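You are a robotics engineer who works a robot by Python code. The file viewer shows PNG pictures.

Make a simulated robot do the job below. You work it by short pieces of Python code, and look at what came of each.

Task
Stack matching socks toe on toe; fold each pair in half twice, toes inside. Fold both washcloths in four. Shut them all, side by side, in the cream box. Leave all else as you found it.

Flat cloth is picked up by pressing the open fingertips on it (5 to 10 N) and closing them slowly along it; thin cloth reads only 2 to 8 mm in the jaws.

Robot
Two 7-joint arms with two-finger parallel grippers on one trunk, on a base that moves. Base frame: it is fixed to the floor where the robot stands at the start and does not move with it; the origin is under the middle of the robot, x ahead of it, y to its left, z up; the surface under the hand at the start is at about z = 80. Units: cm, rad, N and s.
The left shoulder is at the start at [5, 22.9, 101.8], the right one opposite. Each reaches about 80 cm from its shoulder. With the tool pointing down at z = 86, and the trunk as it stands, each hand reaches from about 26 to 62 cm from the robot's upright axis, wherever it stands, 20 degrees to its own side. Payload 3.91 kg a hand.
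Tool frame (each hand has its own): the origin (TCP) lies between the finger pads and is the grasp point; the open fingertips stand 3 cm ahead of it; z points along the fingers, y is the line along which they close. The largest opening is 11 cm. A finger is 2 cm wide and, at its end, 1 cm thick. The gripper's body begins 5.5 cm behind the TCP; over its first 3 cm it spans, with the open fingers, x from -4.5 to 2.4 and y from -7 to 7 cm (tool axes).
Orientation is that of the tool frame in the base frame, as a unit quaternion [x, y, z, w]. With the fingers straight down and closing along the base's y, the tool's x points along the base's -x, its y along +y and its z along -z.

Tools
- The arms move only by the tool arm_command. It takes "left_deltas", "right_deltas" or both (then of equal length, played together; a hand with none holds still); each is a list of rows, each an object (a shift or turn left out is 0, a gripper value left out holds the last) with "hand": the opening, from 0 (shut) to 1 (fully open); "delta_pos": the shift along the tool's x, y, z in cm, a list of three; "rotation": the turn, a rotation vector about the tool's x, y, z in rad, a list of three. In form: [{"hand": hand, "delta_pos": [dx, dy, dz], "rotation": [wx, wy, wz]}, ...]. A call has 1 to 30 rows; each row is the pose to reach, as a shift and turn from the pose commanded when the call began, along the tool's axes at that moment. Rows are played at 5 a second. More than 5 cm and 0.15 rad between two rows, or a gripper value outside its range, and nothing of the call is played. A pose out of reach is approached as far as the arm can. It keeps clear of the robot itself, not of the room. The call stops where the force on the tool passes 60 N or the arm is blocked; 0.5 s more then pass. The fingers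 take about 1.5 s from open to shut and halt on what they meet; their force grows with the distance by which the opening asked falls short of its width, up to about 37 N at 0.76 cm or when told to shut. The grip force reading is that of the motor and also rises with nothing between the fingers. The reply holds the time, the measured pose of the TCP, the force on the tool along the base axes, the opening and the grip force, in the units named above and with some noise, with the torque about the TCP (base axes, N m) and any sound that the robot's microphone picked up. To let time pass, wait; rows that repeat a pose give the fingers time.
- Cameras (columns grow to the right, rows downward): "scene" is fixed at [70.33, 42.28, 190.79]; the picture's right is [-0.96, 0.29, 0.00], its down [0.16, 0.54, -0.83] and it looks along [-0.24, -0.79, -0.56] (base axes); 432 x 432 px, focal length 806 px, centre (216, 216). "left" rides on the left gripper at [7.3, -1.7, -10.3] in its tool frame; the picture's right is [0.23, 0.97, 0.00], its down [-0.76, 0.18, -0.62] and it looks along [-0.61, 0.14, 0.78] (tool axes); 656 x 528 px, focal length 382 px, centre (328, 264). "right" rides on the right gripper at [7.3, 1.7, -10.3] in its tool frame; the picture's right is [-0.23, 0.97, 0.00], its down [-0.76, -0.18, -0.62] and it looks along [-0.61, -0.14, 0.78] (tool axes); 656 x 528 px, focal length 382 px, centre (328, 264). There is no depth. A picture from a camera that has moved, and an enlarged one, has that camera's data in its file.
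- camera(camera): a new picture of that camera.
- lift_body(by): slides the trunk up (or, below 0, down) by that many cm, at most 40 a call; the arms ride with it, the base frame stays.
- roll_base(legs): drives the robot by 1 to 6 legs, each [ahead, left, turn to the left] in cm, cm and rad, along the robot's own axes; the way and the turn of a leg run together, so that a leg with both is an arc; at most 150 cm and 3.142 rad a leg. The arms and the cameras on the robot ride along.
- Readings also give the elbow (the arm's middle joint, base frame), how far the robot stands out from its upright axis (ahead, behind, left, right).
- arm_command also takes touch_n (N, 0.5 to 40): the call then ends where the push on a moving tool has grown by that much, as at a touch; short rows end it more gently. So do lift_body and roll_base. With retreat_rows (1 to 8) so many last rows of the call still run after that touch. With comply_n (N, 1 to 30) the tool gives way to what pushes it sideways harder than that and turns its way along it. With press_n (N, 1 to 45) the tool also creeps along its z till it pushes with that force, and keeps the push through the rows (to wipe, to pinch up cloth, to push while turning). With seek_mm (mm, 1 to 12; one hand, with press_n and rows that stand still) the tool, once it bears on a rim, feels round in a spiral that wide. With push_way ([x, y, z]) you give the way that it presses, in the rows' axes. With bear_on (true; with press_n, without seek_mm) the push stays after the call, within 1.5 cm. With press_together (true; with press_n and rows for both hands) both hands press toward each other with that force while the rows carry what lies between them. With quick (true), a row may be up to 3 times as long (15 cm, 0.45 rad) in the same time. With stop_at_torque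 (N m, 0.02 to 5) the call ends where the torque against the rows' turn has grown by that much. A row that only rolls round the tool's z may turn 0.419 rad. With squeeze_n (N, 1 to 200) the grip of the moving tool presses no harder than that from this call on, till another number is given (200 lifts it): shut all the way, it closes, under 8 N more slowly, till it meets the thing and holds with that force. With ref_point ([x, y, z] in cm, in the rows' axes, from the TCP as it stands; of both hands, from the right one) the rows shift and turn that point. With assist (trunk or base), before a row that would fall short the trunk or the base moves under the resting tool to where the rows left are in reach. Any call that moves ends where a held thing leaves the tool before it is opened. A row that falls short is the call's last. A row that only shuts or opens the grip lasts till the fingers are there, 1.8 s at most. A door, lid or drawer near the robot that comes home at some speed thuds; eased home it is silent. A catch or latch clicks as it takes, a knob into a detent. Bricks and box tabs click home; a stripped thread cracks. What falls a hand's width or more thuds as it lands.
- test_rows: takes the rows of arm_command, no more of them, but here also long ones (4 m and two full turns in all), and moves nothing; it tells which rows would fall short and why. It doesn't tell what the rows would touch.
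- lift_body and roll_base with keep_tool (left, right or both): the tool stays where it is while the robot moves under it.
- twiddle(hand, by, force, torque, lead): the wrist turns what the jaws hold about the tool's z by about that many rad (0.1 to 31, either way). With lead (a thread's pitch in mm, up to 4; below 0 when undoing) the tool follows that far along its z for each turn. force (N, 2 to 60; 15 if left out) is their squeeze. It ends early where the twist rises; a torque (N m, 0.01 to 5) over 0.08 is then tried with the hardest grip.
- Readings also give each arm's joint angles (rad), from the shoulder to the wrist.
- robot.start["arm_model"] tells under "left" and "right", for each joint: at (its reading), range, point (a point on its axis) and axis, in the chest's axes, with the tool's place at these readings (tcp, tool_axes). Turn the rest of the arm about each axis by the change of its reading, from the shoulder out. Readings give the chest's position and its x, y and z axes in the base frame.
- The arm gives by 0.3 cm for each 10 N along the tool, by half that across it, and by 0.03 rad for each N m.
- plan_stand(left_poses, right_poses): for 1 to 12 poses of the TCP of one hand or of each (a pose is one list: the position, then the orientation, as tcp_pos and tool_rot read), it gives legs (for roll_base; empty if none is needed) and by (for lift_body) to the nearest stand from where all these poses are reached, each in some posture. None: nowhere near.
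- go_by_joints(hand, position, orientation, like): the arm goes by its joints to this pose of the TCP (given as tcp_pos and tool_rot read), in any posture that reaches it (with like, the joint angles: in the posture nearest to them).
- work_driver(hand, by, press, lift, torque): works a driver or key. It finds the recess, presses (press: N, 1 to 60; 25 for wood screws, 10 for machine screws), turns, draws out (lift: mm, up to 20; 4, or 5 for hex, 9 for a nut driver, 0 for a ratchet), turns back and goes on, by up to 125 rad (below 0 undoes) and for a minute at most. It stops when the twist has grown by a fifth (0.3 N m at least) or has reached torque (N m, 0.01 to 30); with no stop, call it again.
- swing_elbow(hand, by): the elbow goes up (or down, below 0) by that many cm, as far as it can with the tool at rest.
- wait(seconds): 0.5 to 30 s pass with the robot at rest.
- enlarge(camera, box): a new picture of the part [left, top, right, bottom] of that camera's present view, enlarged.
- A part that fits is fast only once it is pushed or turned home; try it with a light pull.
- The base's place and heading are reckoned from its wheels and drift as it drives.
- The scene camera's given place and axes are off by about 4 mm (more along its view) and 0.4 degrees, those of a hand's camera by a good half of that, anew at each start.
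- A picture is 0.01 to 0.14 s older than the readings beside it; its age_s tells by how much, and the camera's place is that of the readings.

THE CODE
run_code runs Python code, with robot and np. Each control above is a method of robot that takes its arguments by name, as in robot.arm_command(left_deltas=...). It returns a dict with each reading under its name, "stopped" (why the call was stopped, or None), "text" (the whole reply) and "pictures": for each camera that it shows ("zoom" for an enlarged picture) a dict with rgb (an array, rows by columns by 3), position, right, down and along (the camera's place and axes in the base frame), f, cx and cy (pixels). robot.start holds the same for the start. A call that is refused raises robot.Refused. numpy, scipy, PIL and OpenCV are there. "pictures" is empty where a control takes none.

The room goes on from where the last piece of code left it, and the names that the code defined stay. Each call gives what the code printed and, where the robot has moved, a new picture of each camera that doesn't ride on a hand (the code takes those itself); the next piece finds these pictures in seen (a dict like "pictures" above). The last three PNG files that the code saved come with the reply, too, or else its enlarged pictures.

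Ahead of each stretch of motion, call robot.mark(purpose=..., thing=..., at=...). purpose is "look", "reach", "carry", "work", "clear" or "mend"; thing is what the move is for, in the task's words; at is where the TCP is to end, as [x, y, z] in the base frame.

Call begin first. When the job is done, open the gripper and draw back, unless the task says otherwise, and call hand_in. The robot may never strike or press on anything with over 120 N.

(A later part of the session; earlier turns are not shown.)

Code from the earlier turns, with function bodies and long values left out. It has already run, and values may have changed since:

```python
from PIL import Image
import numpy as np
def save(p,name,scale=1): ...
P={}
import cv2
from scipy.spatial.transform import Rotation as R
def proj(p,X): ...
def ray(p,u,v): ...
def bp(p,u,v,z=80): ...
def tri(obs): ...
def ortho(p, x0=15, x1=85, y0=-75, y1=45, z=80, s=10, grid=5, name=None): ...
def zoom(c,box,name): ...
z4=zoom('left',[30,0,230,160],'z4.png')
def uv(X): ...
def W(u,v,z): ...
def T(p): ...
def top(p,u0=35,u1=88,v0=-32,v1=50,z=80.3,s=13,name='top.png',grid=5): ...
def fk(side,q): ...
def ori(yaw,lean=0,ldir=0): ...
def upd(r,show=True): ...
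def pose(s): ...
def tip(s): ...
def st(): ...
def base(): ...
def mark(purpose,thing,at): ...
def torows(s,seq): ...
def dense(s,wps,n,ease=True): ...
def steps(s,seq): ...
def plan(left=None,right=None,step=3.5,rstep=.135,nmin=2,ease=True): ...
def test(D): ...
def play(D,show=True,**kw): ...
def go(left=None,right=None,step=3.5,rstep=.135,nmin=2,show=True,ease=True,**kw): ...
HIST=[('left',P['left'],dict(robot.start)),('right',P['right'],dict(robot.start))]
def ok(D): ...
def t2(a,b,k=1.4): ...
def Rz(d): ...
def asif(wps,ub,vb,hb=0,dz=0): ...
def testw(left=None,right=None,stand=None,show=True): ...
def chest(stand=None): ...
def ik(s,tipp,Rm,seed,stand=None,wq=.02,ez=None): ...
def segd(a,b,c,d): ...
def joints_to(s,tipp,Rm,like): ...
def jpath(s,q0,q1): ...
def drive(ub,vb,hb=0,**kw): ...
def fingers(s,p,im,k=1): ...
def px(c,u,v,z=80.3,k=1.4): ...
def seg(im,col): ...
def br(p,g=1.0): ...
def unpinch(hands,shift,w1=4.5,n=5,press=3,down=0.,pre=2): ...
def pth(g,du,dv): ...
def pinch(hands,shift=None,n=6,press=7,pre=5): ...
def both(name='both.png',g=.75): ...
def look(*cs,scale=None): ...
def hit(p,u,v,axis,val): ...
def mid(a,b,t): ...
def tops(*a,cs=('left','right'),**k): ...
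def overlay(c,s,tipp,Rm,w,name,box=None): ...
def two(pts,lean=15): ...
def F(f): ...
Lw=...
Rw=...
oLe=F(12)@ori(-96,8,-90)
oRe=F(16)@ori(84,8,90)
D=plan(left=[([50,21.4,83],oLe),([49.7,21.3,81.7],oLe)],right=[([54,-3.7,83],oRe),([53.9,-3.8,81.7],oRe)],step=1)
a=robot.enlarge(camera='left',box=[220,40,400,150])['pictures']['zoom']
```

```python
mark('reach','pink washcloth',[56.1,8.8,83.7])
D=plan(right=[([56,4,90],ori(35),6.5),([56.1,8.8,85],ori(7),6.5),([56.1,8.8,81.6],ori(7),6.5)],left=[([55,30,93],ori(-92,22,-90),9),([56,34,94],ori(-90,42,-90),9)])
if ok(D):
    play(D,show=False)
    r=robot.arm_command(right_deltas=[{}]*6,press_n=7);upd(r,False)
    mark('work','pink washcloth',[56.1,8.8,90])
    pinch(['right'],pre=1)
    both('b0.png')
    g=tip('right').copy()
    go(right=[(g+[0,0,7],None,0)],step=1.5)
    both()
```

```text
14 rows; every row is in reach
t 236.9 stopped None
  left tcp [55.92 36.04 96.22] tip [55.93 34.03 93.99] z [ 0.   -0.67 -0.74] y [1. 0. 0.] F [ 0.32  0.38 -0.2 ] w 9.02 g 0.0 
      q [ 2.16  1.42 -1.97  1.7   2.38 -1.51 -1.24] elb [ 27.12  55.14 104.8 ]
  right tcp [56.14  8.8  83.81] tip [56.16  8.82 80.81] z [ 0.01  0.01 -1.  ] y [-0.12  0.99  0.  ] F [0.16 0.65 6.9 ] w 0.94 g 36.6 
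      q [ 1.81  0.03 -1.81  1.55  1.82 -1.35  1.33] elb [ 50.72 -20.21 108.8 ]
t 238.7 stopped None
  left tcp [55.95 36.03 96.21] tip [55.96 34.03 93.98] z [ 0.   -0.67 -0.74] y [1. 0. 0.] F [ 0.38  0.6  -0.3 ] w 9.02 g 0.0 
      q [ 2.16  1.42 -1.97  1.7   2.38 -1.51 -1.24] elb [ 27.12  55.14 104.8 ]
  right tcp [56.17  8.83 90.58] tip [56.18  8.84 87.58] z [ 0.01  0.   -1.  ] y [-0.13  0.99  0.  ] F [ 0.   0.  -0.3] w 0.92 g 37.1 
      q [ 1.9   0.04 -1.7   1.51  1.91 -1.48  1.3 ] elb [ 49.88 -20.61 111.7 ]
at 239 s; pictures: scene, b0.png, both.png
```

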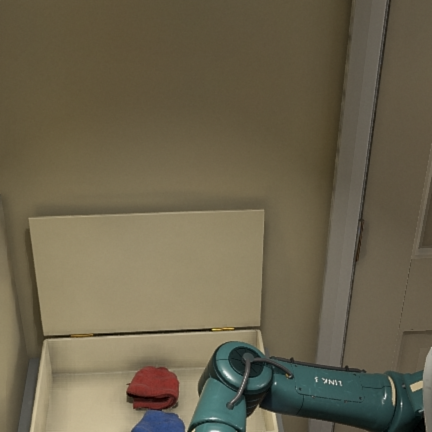

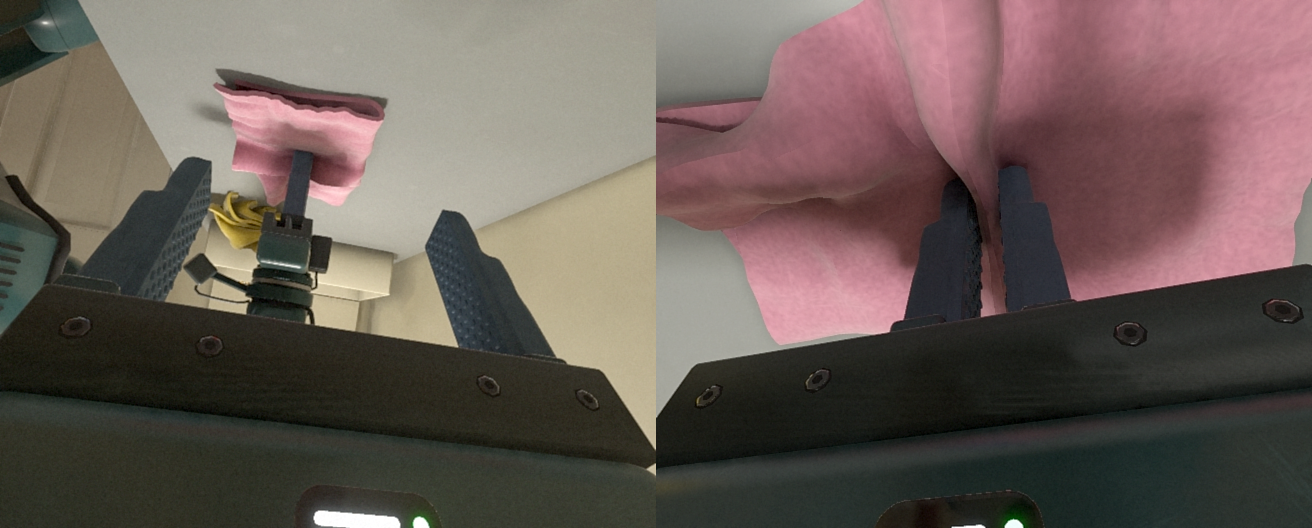

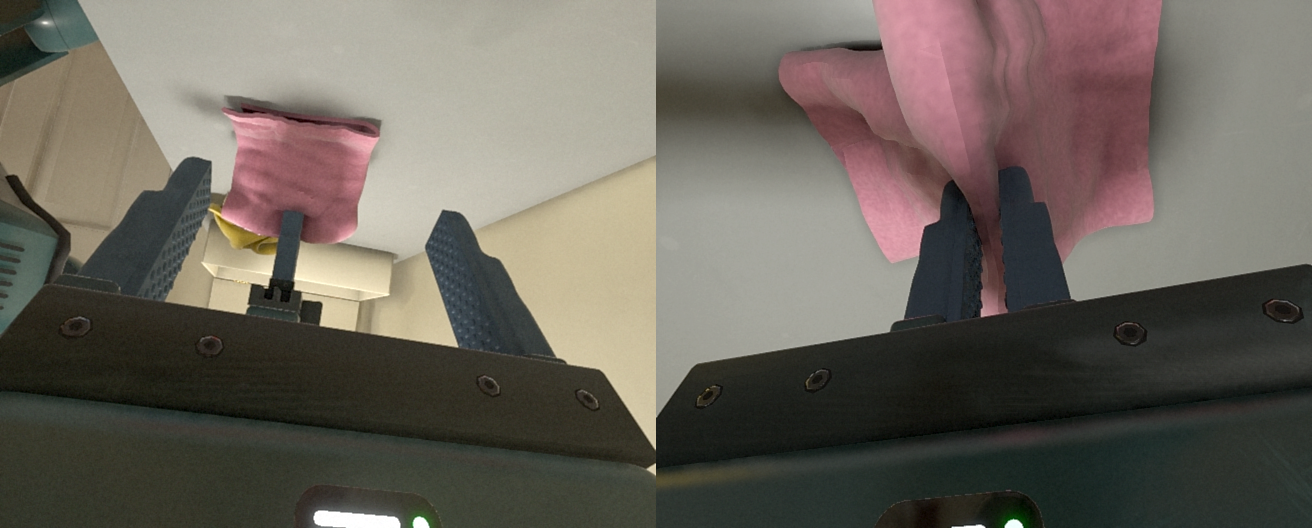

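```python
mark('carry','pink washcloth',[73,-44,104])
D=plan(right=[([56.5,8,97],ori(7),0),([60,0,101.5],ori(5)),([68,-25,101.5],ori(0)),([73,-43,101],ori(0,12,-90))],step=2.8)
if ok(D):
    play(D)
    look('right',scale=1.2)
    a=robot.enlarge(camera='scene',box=[20,280,172,432])['pictures']['zoom'];save(br(a,.7),'z0.png',1.8)
```

```text
30 rows; every row is in reach
t 245.3 stopped None
  left tcp [55.95 36.03 96.2 ] tip [55.96 34.03 93.97] z [ 0.   -0.67 -0.74] y [1. 0. 0.] F [ 0.62  0.45 -0.1 ] w 9.02 g 0.0 
      q [ 2.16  1.42 -1.97  1.7   2.38 -1.51 -1.24] elb [ 27.12  55.14 104.8 ]
  right tcp [ 72.84 -42.41 103.99] tip [ 72.83 -43.04 101.06] z [-0.01 -0.21 -0.98] y [ 0.    0.98 -0.21] F [-0.31  0.44 -0.4 ] w 0.9 g 36.9 
      q [ 2.02  0.6  -1.82  0.65  1.56 -1.88 -0.04] elb [ 44.39 -37.1  113.1 ]
at 247 s; pictures: scene, right.png, z0.png
```

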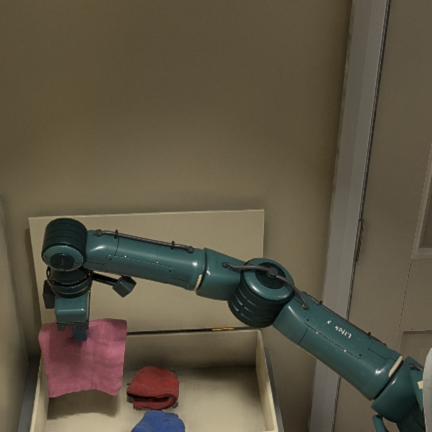

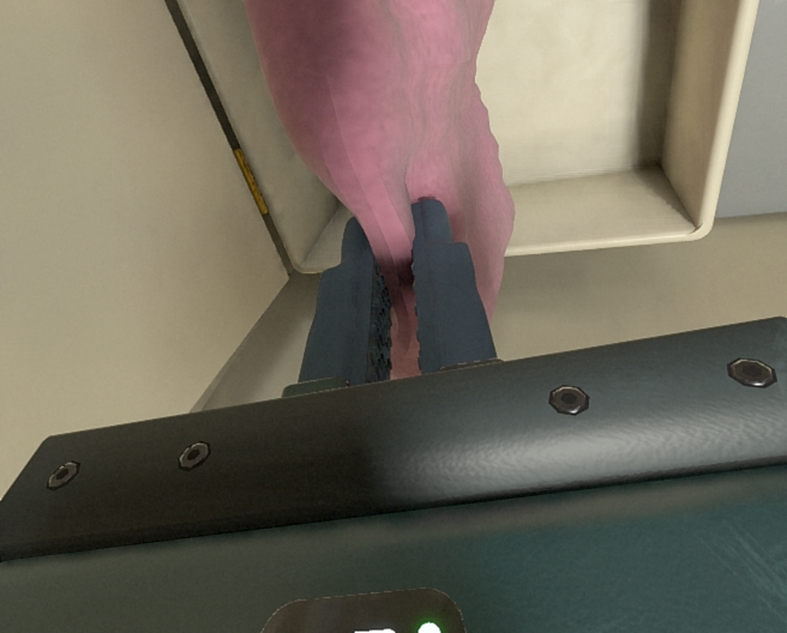

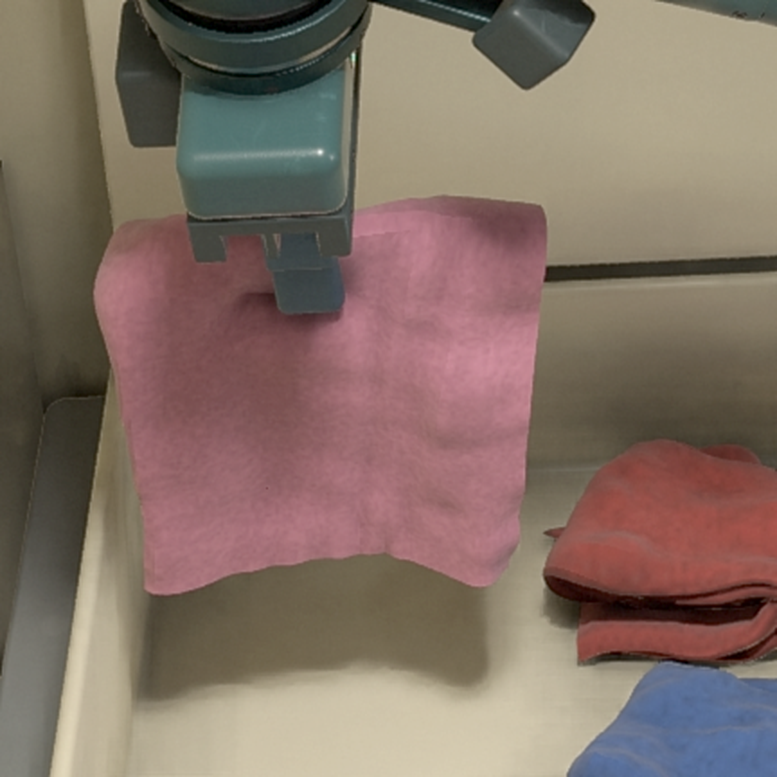

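```python
for n,(u,v) in dict(finger=(310,313),tl=(95,290),tr=(547,210),bl=(147,592),bm=(370,554),br=(492,586),r=(520,540)).items():
    print(n,hit(a,u/1.8,v/1.8,1,-41.6))
print('far wall',px('right',662,168,80.4,1.2),px('right',520,184,80.4,1.2),'rim',px('right',712,232,87,1.2),px('right',298,272,87,1.2))
print('lid edge',hit(P['right'],195/1.2,408/1.2,0,83.2),hit(P['right'],288/1.2,275/1.2,0,83.2))
print('socks',uv(bp(a,545/1.8,575/1.8,83)),uv(bp(a,546/1.8,533/1.8,81.5)),uv(bp(a,580/1.8,660/1.8,80.5)))
```

```text
finger [ 73.83 -41.6  100.67]
tl [ 80.4  -41.6  102.11]
tr [ 66.11 -41.6  104.48]
bl [ 80.34 -41.6   88.61]
bm [ 72.87 -41.6   89.81]
br [ 68.96 -41.6   87.99]
r [ 67.89 -41.6   90.07]
far wall [ 80.96 -30.28  80.4 ] [ 80.75 -39.61  80.4 ] rim [ 82.28 -28.88  87.  ] [ 82.49 -56.2   87.  ]
lid edge [ 83.2  -58.19  99.68] [ 83.2  -57.72  86.19]
socks [ 67.59 -46.75  83.  ] [ 67.7  -50.25  81.5 ] [ 66.48 -45.    80.5 ]
at 247 s; pictures: none, as the robot has not moved
```

```python
uu=74.2
mark('carry','pink washcloth',[uu,-35.9,85.7])
D=plan(right=[([uu,-49.5,98],ori(0,24,-90)),([uu,-51.8,94.5],ori(0,28,-90)),([uu,-51,92.3],ori(0,28,-90)),([uu,-46.3,90.2],ori(0,26,-90)),([uu,-41.5,86.6],ori(0,20,-90)),([uu,-36.8,83],ori(0,14,-90))],step=1.6)
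if ok(D):
    play(D)
    look('right',scale=1.2)
    a=robot.enlarge(camera='scene',box=[20,300,172,432])['pictures']['zoom'];save(br(a,.7),'z0.png',1.8)
```

```text
26 rows; every row is in reach
t 253.3 stopped None
  left tcp [55.95 36.03 96.2 ] tip [55.96 34.03 93.97] z [ 0.   -0.67 -0.74] y [1. 0. 0.] F [ 0.74  0.37 -0.5 ] w 9.02 g 0.1 
      q [ 2.16  1.42 -1.97  1.7   2.38 -1.51 -1.24] elb [ 27.12  55.14 104.8 ]
  right tcp [ 74.22 -36.09  85.88] tip [ 74.22 -36.84  82.97] z [-0.   -0.25 -0.97] y [-0.    0.97 -0.25] F [-0.42 -0.4   1.1 ] w 0.88 g 36.2 
      q [ 1.76  0.68 -1.85  1.04  1.54 -1.58  0.34] elb [ 45.26 -39.17 105.89]
at 253 s; pictures: scene, right.png, z0.png
```

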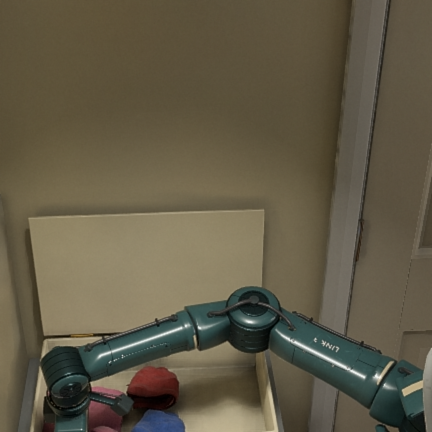

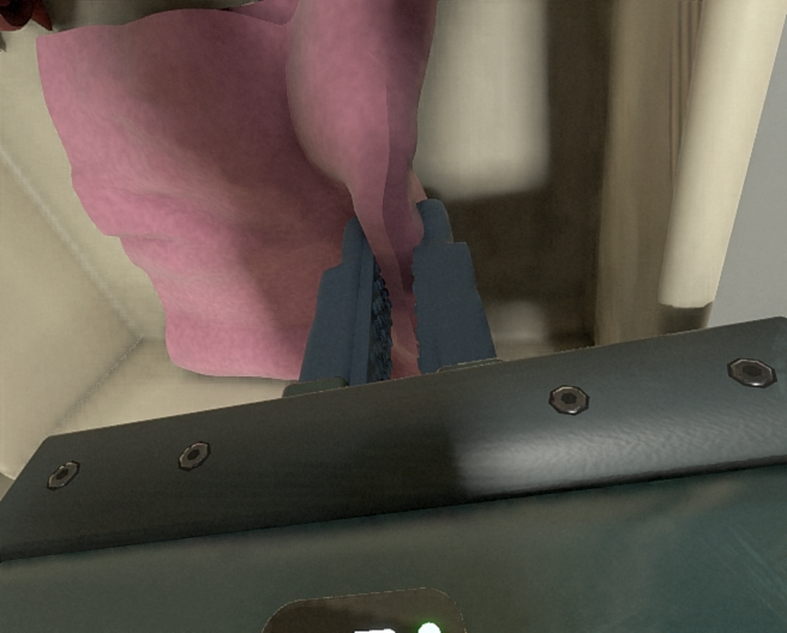

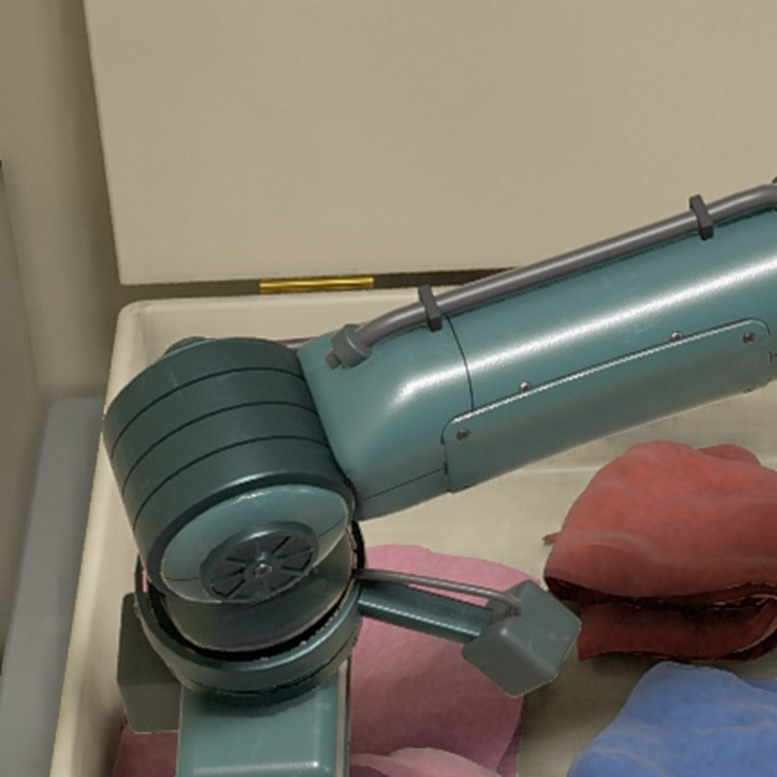

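```python
mark('clear','pink washcloth',[71,-38,98])
go(right=[([uu,-36.6,83],ori(0,14,-90),3.2)],nmin=4,show=False)
go(right=[([uu,-35.8,86],ori(0,12,-90)),([uu-.5,-35.5,89],ori(0,8,-90)),([70,-37,96],ori(0),9)],step=2)
look('right',scale=1.3)
top(br(P['right'],.8),58,86,-58,-28,z=81.5,s=24,name='t.png',grid=2)
```

```text
t 256.6 stopped None
  left tcp [55.95 36.04 96.19] tip [55.96 34.04 93.96] z [ 0.   -0.67 -0.74] y [1. 0. 0.] F [ 0.52  0.43 -0.6 ] w 9.02 g 0.0 
      q [ 2.16  1.42 -1.97  1.7   2.38 -1.51 -1.24] elb [ 27.1   55.13 104.91]
  right tcp [ 69.96 -37.01  99.  ] tip [ 69.95 -37.01  96.  ] z [-0. -0. -1.] y [-0.  1. -0.] F [ 0.24 -0.15  0.4 ] w 9.0 g 0.2 
      q [ 1.98  0.81 -1.75  1.07  1.76 -1.81  0.24] elb [ 41.33 -42.22 110.59]
at 257 s; pictures: scene, right.png, t.png
```

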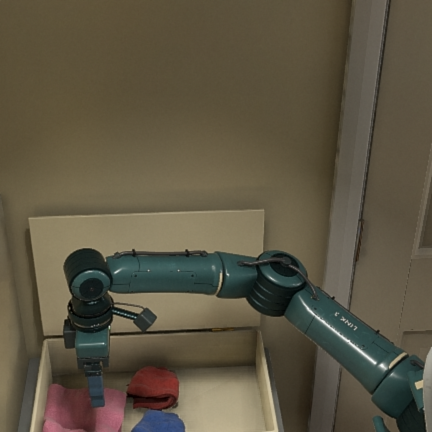

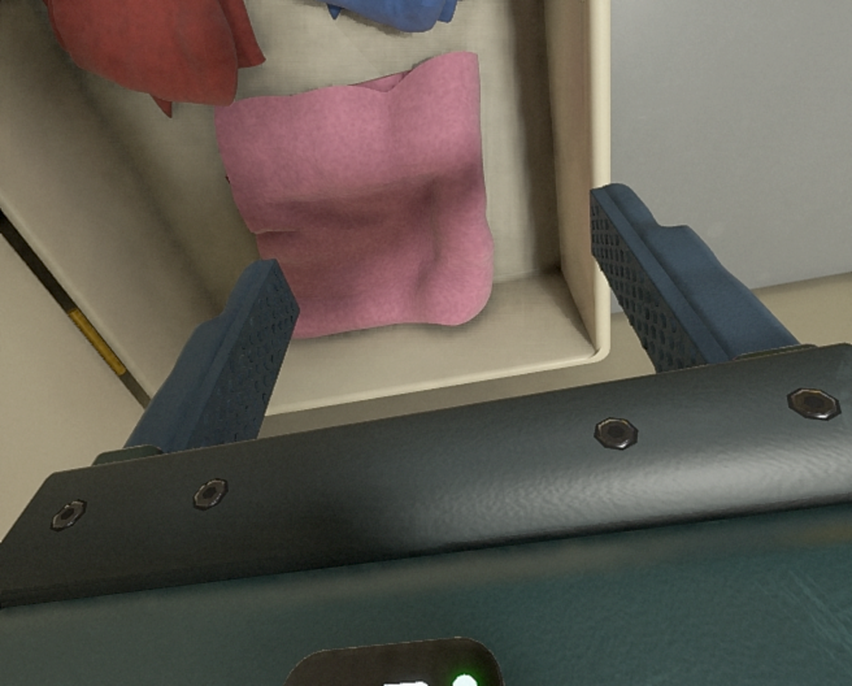

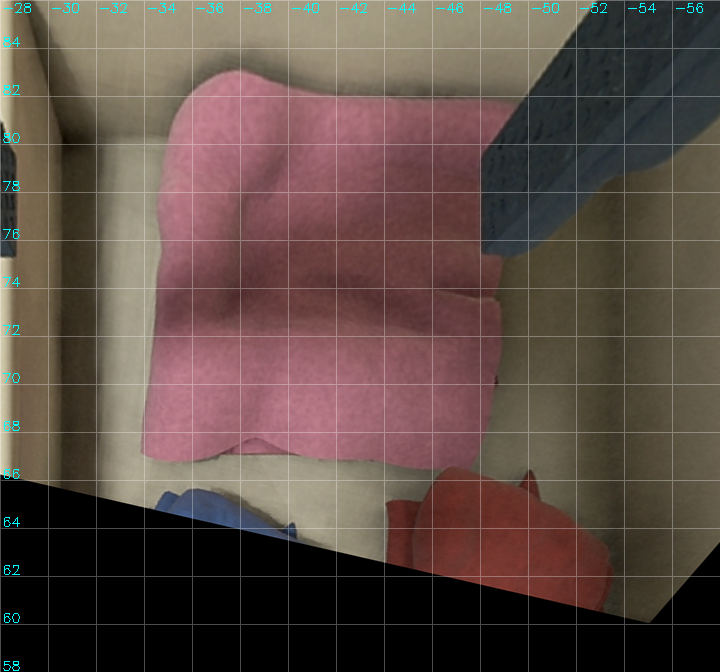

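```python
a=robot.enlarge(camera='right',box=[100,0,400,270])['pictures']['zoom'];save(br(a,.7),'z0.png',1.4)
a=robot.enlarge(camera='scene',box=[30,355,200,432])['pictures']['zoom'];save(br(a,.7),'z1.png',2)
a=robot.enlarge(camera='left',box=[190,170,310,270])['pictures']['zoom'];save(br(a,.8),'z2.png',1.4)
```

```text
at 257 s; pictures: z0.png, z1.png, z2.png
```

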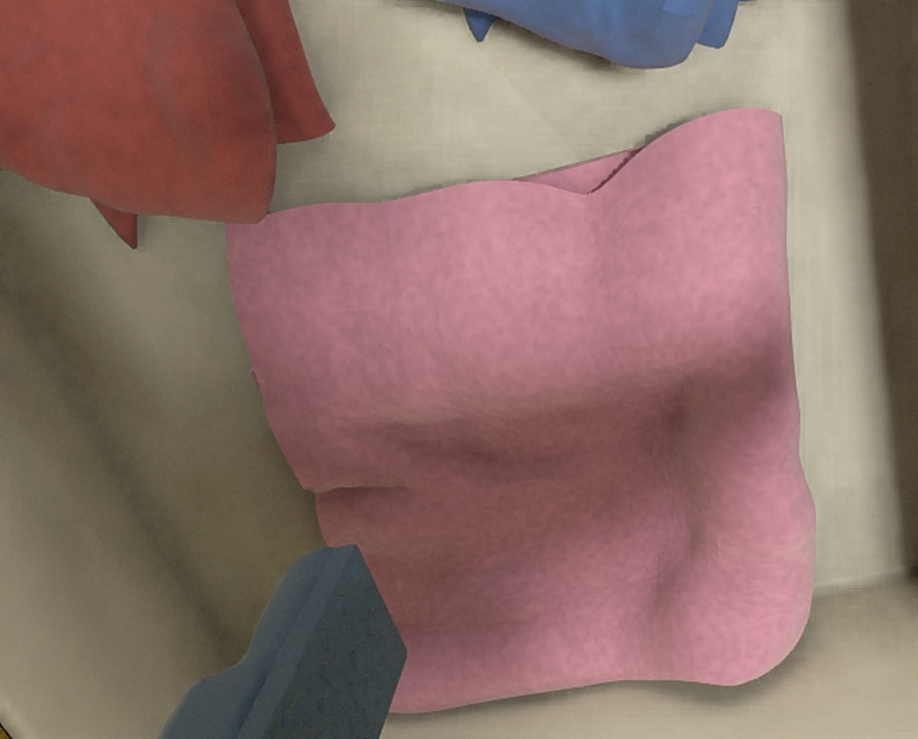

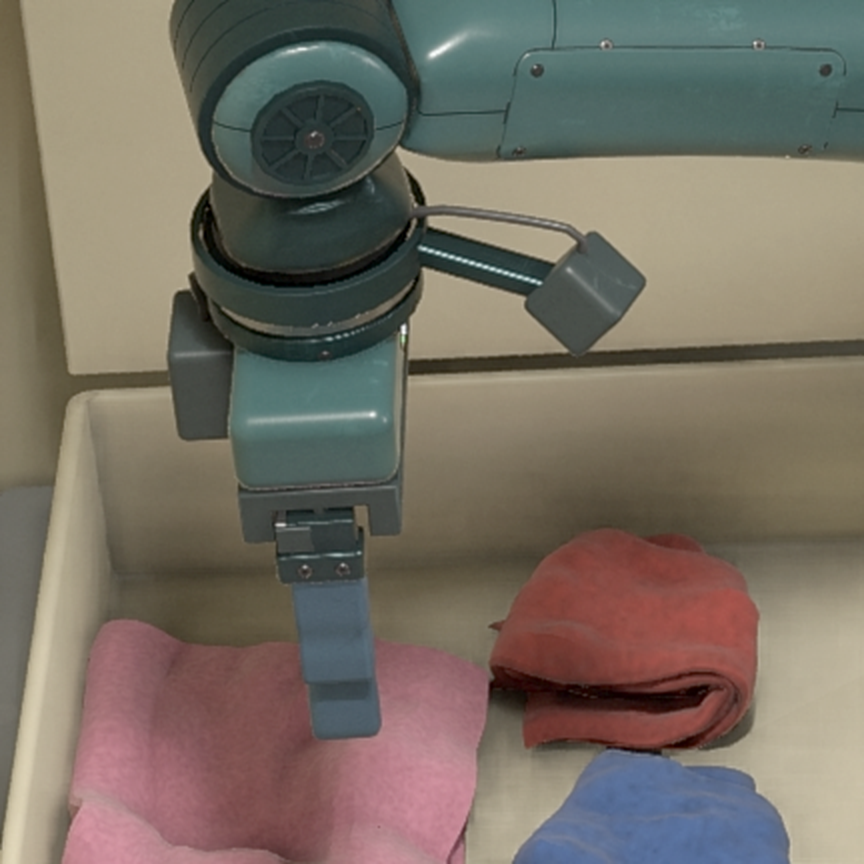

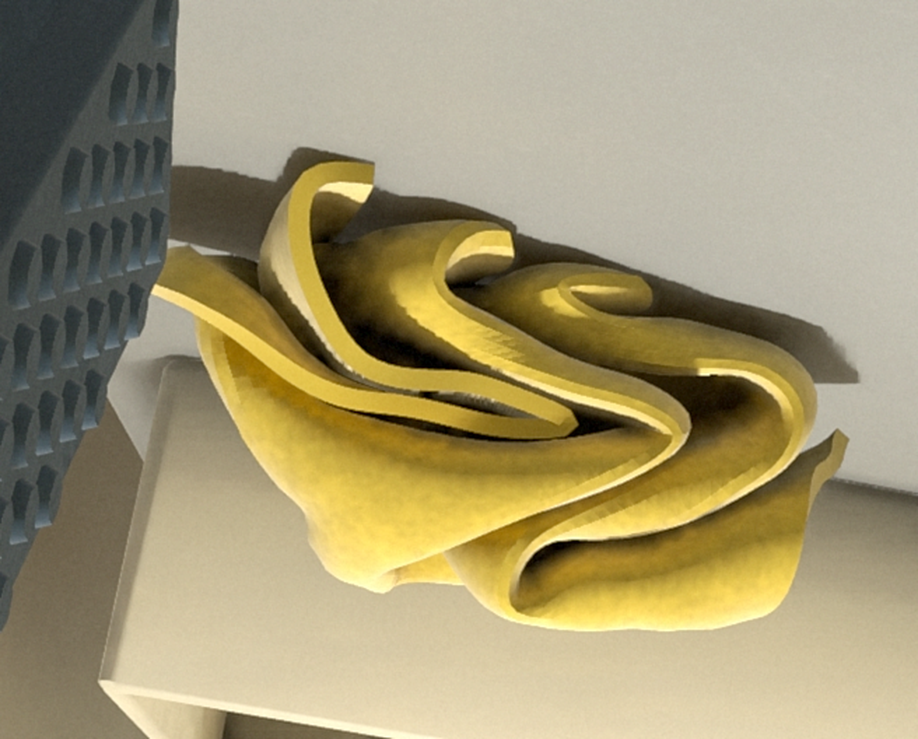

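```python
mark('reach','yellow washcloth',[52,-27,98])
D=plan(right=[([60,-32,96.5],ori(35),10),([52,-26,95],ori(85,5,85),10)],left=[([53,12,94],ori(-90,25,-90),10),([51,-2,93],ori(-92,18,-92),10)])
if ok(D):
    play(D)
    look('left','right',scale=1.4)
    tops(36,66,-30,-4,z=81.5,s=24,grid=2)
```

```text
14 rows; every row is in reach
t 259.8 stopped None
  left tcp [50.95 -1.07 95.85] tip [50.91 -1.99 93.  ] z [-0.01 -0.31 -0.95] y [ 1.   -0.04 -0.  ] F [ 0.74  0.37 -0.4 ] w 10.02 g 0.0 
      q [ 2.26  0.35 -1.9   1.92  2.25 -1.02 -0.24] elb [ 44.44  33.32 120.32]
  right tcp [ 51.99 -26.16  97.97] tip [ 52.01 -25.9   94.98] z [ 0.01  0.09 -1.  ] y [-1.    0.09  0.  ] F [0.35 0.28 0.2 ] w 10.0 g 0.0 
      q [ 2.01  1.18 -1.56  2.03  1.97 -1.79 -0.57] elb [ 32.5  -48.92 107.71]
at 260 s; pictures: scene, left.png, right.png, t.png
```

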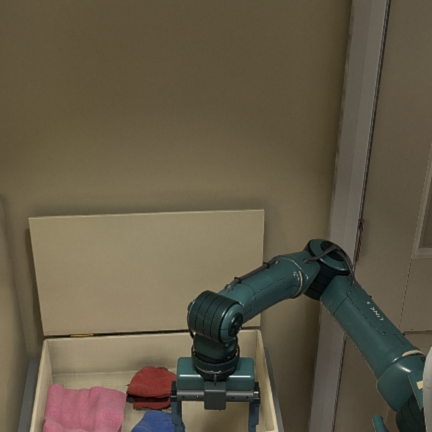

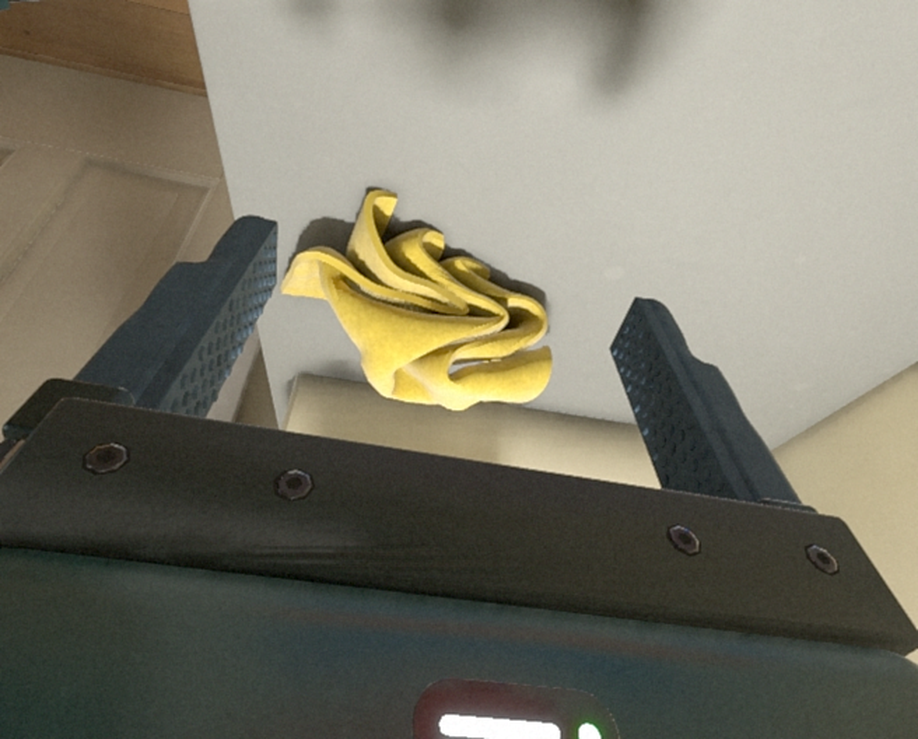

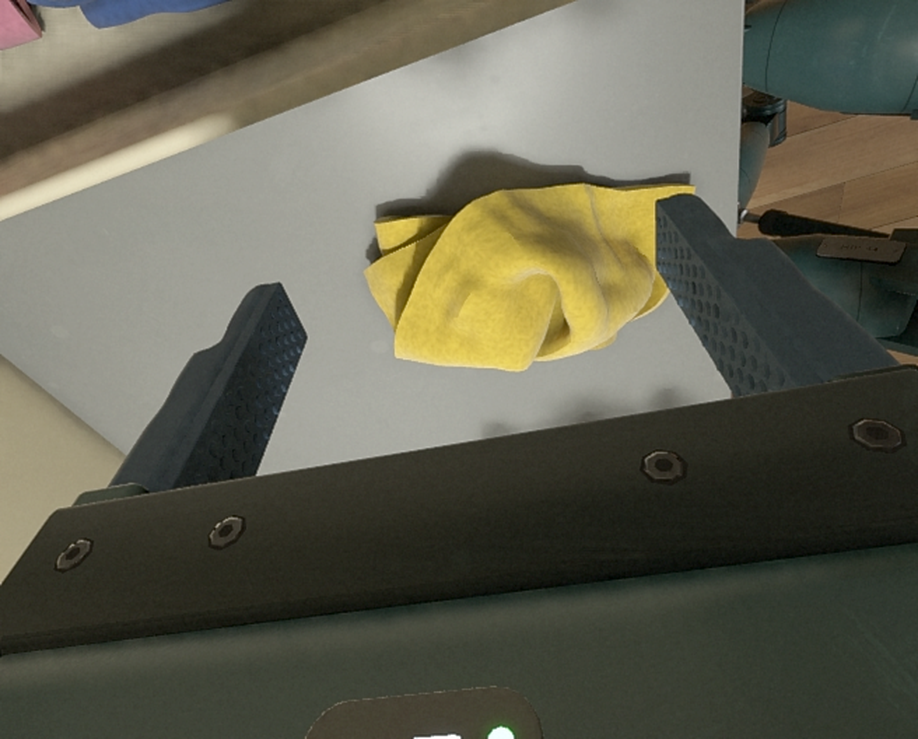

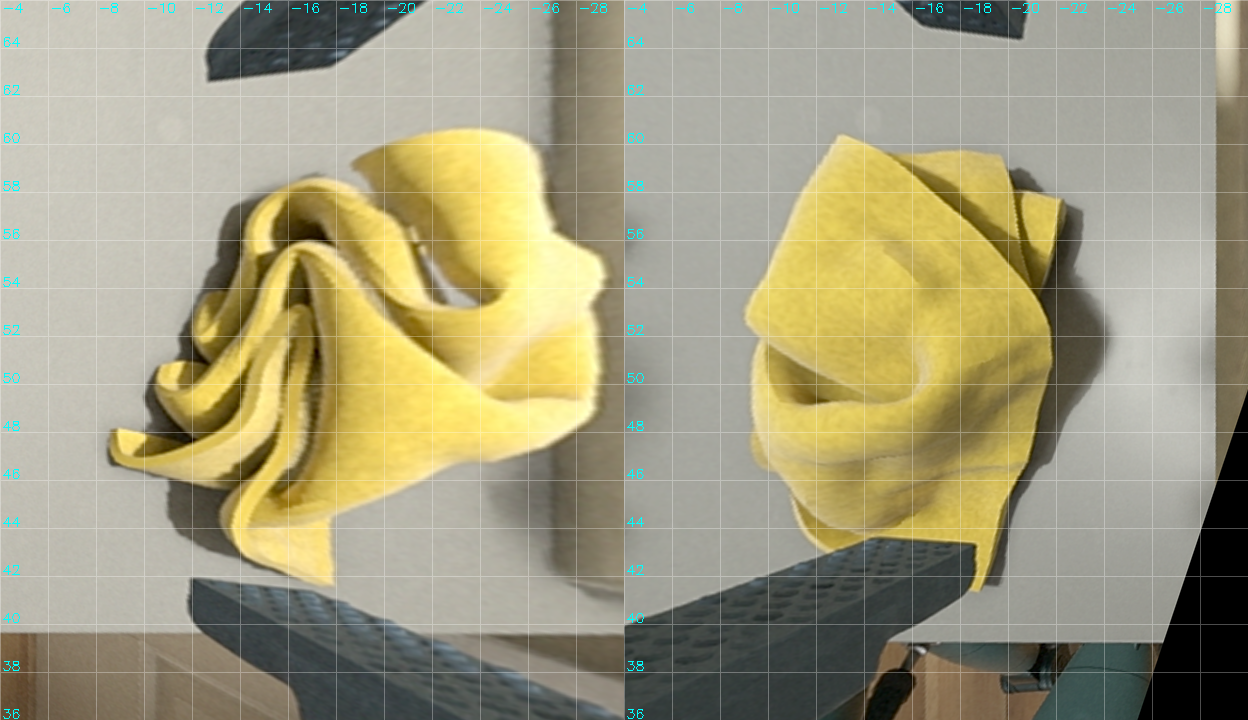

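```python
yl=robot.enlarge(camera='left',box=[190,120,410,305])['pictures']['zoom'];save(br(yl,1.3),'z0.png',1.6)
yr=robot.enlarge(camera='right',box=[245,95,515,290])['pictures']['zoom'];save(br(yr,1.1),'z1.png',1.6)
print(P['left']['position'],P['right']['position'])
```

```text
[ 50.4   -2.03 103.37] [ 40.8  -44.28 107.6 ]
at 260 s; pictures: z0.png, z1.png
```

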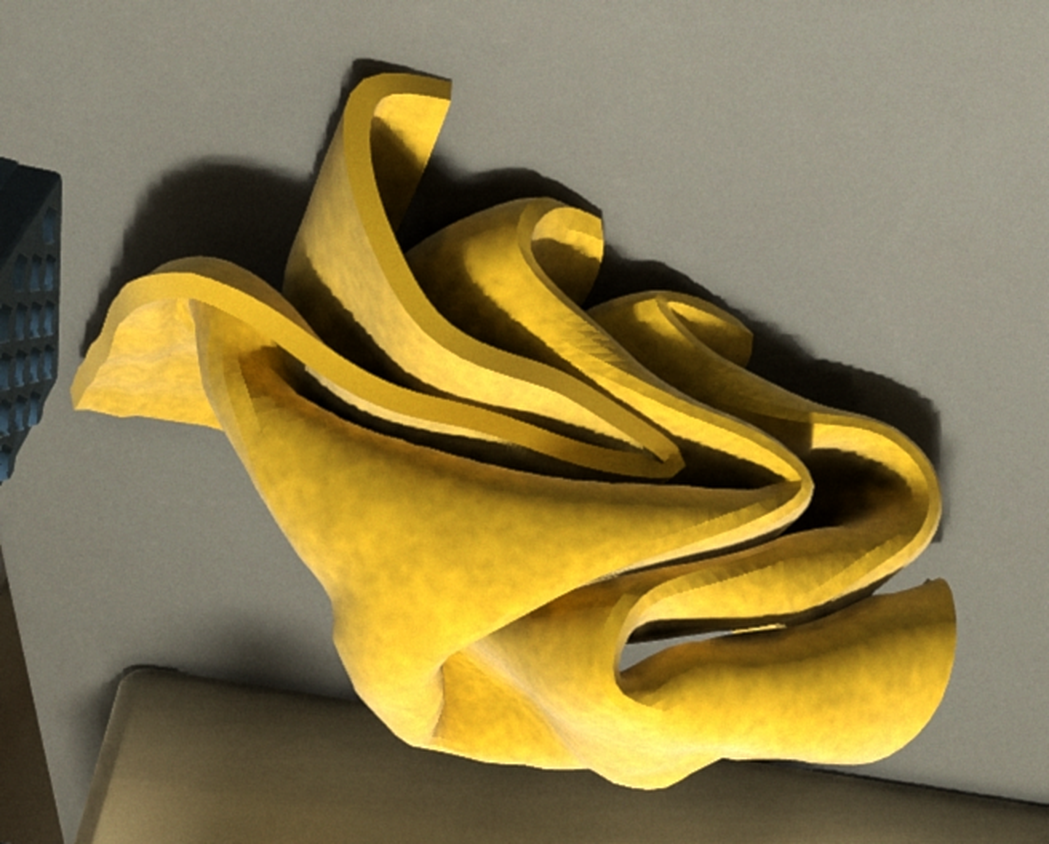

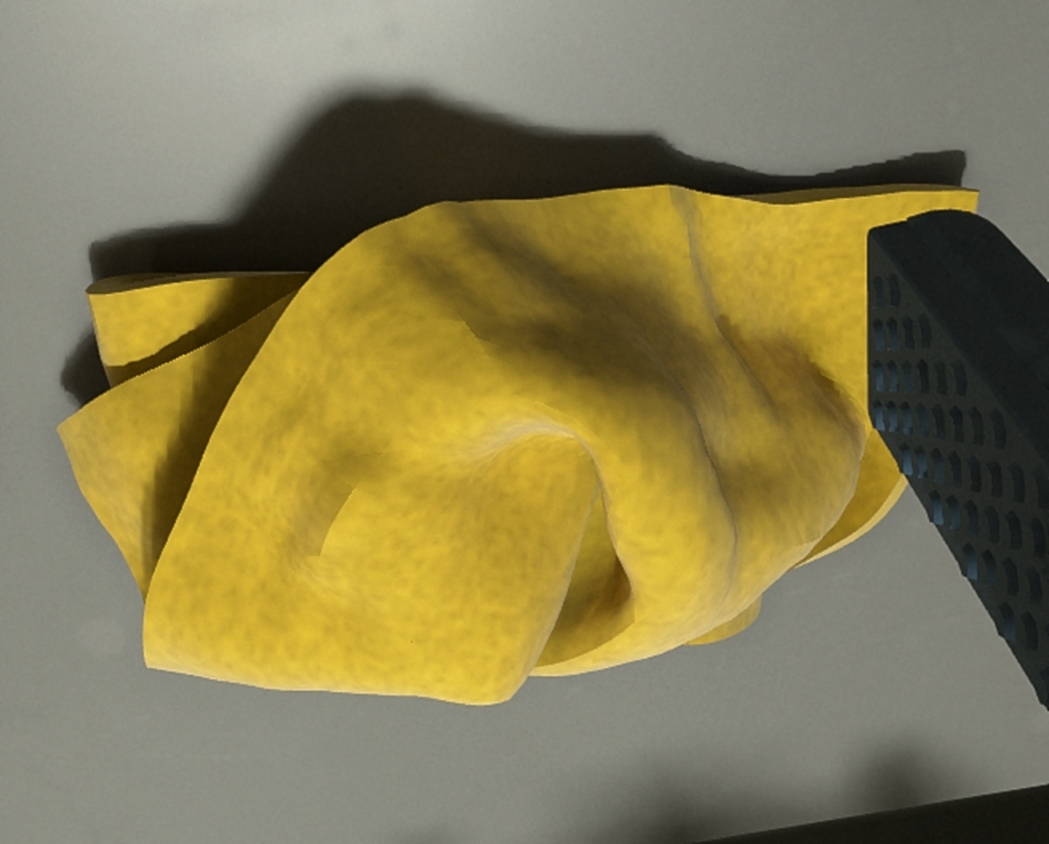

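```python
def H(c,t): return T([h for h in HIST if h[0]==c and abs(h[2]['clock']-t)<.5][-1][1])
print([(h[0][0],h[2]['clock']) for h in HIST][-30:])
Yl,Yr=T(yl),T(yr);far=T(a)
r202=H('right',201.9);r186=H('right',186.1);l202=H('left',201.9)
print('K3',tri([(Yr,60/1.6,428/1.6),(r202,729/1.3,166/1.3),(far,843/1.4,438/1.4),(l202,311/1.3,337/1.3)]))
print('K4',tri([(Yr,90/1.6,291/1.6),(r202,788/1.3,95/1.3)]))
print('K2',tri([(Yr,977/1.6,197/1.6),(Yl,76/1.6,402/1.6)]))
print('K1',tri([(Yl,450/1.6,88/1.6),(far,372/1.4,170/1.4),(T(z4),558/1.0,172/1.0)]),tri([(Yl,450/1.6,88/1.6),(far,372/1.4,170/1.4)]))
print('fold top',tri([(Yr,148/1.6,662/1.6),(Yl,940/1.6,582/1.6)]))
print('K2 arch',tri([(Yl,190/1.6,270/1.6),(Yr,890/1.6,505/1.6)]))
Image.fromarray(np.hstack([cv2.resize(br(r202,.8)['rgb'][30:270,480:656],None,fx=3,fy=3,interpolation=cv2.INTER_CUBIC),cv2.resize(br(l202,1.1)['rgb'][110:350,0:280],None,fx=3,fy=3,interpolation=cv2.INTER_CUBIC)])).save('z0.png')
```

```text
[('r', 182.9), ('l', 186.1), ('r', 186.1), ('l', 190.2), ('r', 190.2), ('l', 199.8), ('r', 199.8), ('l', 201.9), ('r', 201.9), ('l', 206.2), ('r', 206.2), ('l', 209.7), ('r', 209.7), ('l', 220.0), ('r', 220.0), ('l', 223.9), ('r', 223.9), ('l', 226.7), ('r', 226.7), ('l', 228.5), ('r', 228.5), ('l', 236.9), ('r', 236.9), ('l', 238.7), ('r', 238.7), ('r', 245.3), ('r', 253.3), ('r', 256.6), ('l', 259.8), ('r', 259.8)]
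K3 (array([ 59.08, -19.58,  81.24]), [array([13.1, -5.4]), array([1.9, 0.1]), array([16.6,  2.3]), array([-0.9,  1.8])])
K4 (array([ 57.72, -22.17,  81.17]), [array([-0.3, -1.1]), array([-0.1,  0.7])])
K2 (array([ 41.33, -18.41,  80.93]), [array([-4.3,  0.4]), array([-4. ,  0.2])])
K1 (array([48.  , -9.79, 80.33]), [array([-1.4,  4.3]), array([24. , 12.3]), array([ 13.8, -19.2])]) (array([47.65, -9.72, 80.16]), [array([-14. ,  -4.6]), array([12.8,  3.6])])
fold top (array([ 58.57, -15.51,  84.21]), [array([14.6, -8.4]), array([17.3,  8.7])])
K2 arch (array([ 43.88, -12.8 ,  82.33]), [array([-11.8,  -0.2]), array([-9.7,  0.9])])
at 260 s; pictures: z0.png
```

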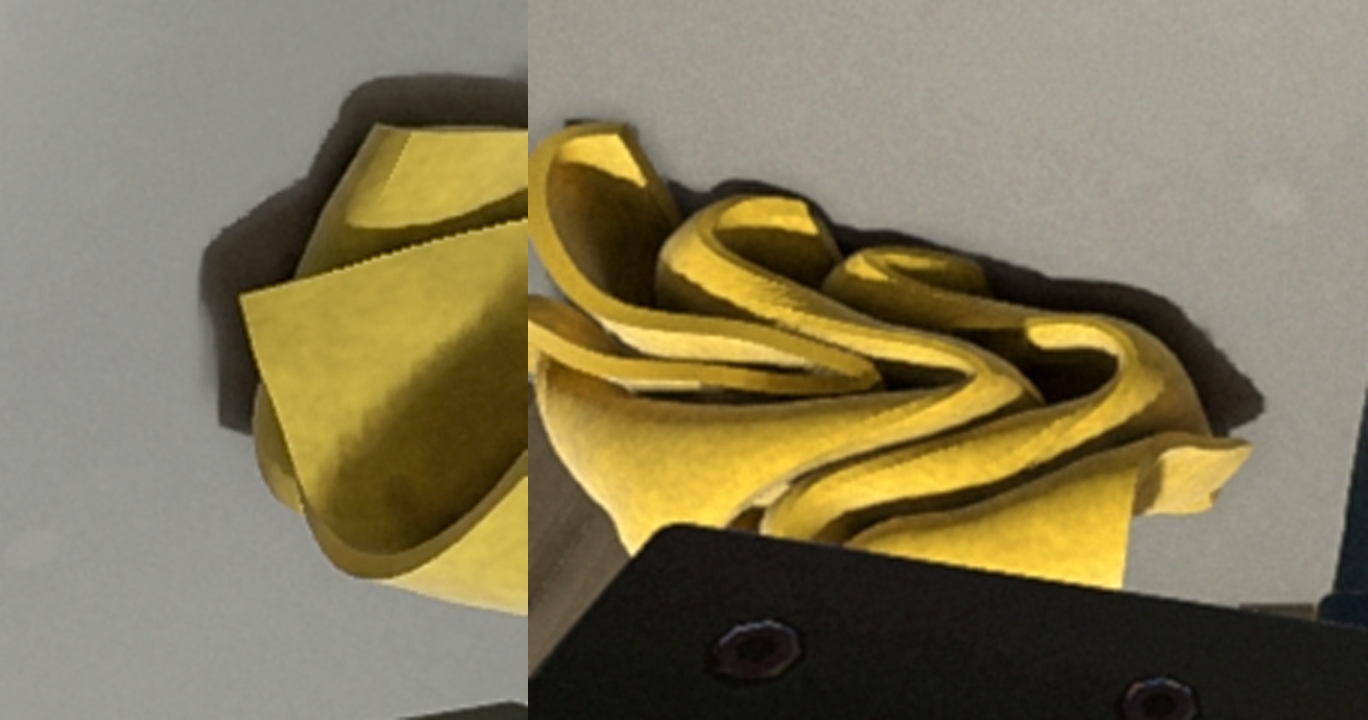

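```python
oL=ori(-85,22,-85);oR=ori(70,15,70)
mark('reach','yellow washcloth',[46.8,-8,88])
D=plan(left=[([48,-6,88],mid(pose('left')[1],oL,.7),4.2),([46.6,-8.8,85],oL,4.2)],right=[([46,-22,90],mid(pose('right')[1],oR,.7),3.5),([43.7,-19.5,85.5],oR,3.5)],step=2.5)
if ok(D) and testw(left=[([46.6,-8.8,85],oL),([46.9,-10.8,80.6],oL)],right=[([43.7,-19.5,85.5],oR),([44,-18.2,80.6],oR)]):
    play(D)
    look('left','right')
    overlay('left','left',[46.9,-10.8,80.6],oL,4.2,'z0.png',[220,110,470,320])
    overlay('right','right',[44,-18.2,80.6],oR,3.4,'z1.png',[220,70,460,280])
    tops(38,56,-24,-6,z=80.8,s=34,grid=2)
```

```text
7 rows; right hand would fall short: row 7 (row 7: joint 4 at its end (1 is at the shoulder); short by 0.6 cm and 0.017 rad; the last pose is in reach with the trunk moved by -5.0 cm; with assist the robot looks for a place from which the rows are in reach)
at 260 s; pictures: scene
```

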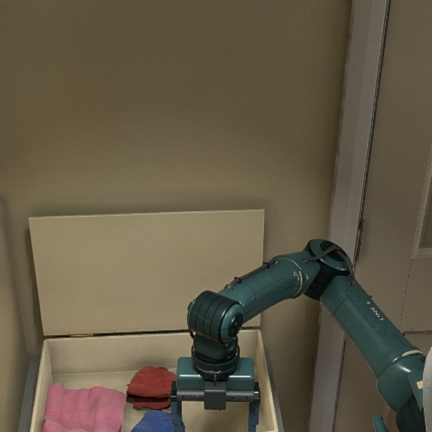

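```python
mark('reach','yellow washcloth',[46.8,-8,88])
b,h=base();drive(b[0]-4,b[1],h)
D=plan(left=[([47,-6,88],mid(pose('left')[1],oL,.7),4.2),([46.6,-8.8,85],oL,4.2)],right=[([45.3,-22,90],mid(pose('right')[1],oR,.7),3.5),([43.7,-19.5,85.5],oR,3.5)],step=2.5)
if ok(D) and testw(left=[([46.6,-8.8,85],oL),([46.9,-10.8,80.6],oL)],right=[([43.7,-19.5,85.5],oR),([44,-18.2,80.6],oR)]):
    play(D)
    look('left','right')
    overlay('left','left',[46.9,-10.8,80.6],oL,4.2,'z0.png',[220,110,470,320])
    overlay('right','right',[44,-18.2,80.6],oR,3.4,'z1.png',[220,70,460,280])
    tops(38,56,-24,-6,z=80.8,s=34,grid=2)
```

```text
t 260.8 stopped None
  left tcp [46.84 -1.01 95.88] tip [46.8  -1.94 93.03] z [-0.01 -0.31 -0.95] y [ 1.   -0.04 -0.  ] F [ 0.63 -0.06 -0.5 ] w 10.02 g 0.1 
      q [ 2.26  0.35 -1.9   1.92  2.25 -1.01 -0.24] elb [ 40.3   33.42 120.29]
  right tcp [ 47.88 -26.18  97.99] tip [ 47.91 -25.91  95.  ] z [ 0.01  0.09 -1.  ] y [-1.    0.09  0.  ] F [ 0.12 -0.08  0.3 ] w 10.0 g 0.1 
      q [ 2.01  1.18 -1.56  2.03  1.97 -1.79 -0.57] elb [ 28.42 -48.93 107.7 ]
base (array([11.51,  2.12]), np.float64(-0.5941399937500533))
6 rows; every row is in reach
None every row is in reach
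t 262.5 stopped None
  left tcp [46.54 -7.68 87.74] tip [46.63 -8.8  84.96] z [ 0.03 -0.37 -0.93] y [ 1.    0.09 -0.  ] F [ 0.69  0.57 -0.2 ] w 4.19 g 0.0 
      q [ 2.18  0.1  -2.04  1.89  2.08 -0.69  0.04] elb [ 42.7   26.08 118.8 ]
  right tcp [ 43.38 -20.21  88.44] tip [ 43.66 -19.5   85.54] z [ 0.09  0.24 -0.97] y [-0.94  0.34 -0.01] F [ 0.73 -0.04 -0.1 ] w 3.48 g 0.1 
      q [ 1.83  1.29 -1.64  2.39  1.78 -1.39 -0.14] elb [ 26.03 -50.3  104.3 ]
at 262 s; pictures: scene, z0.png, z1.png, t.png
```

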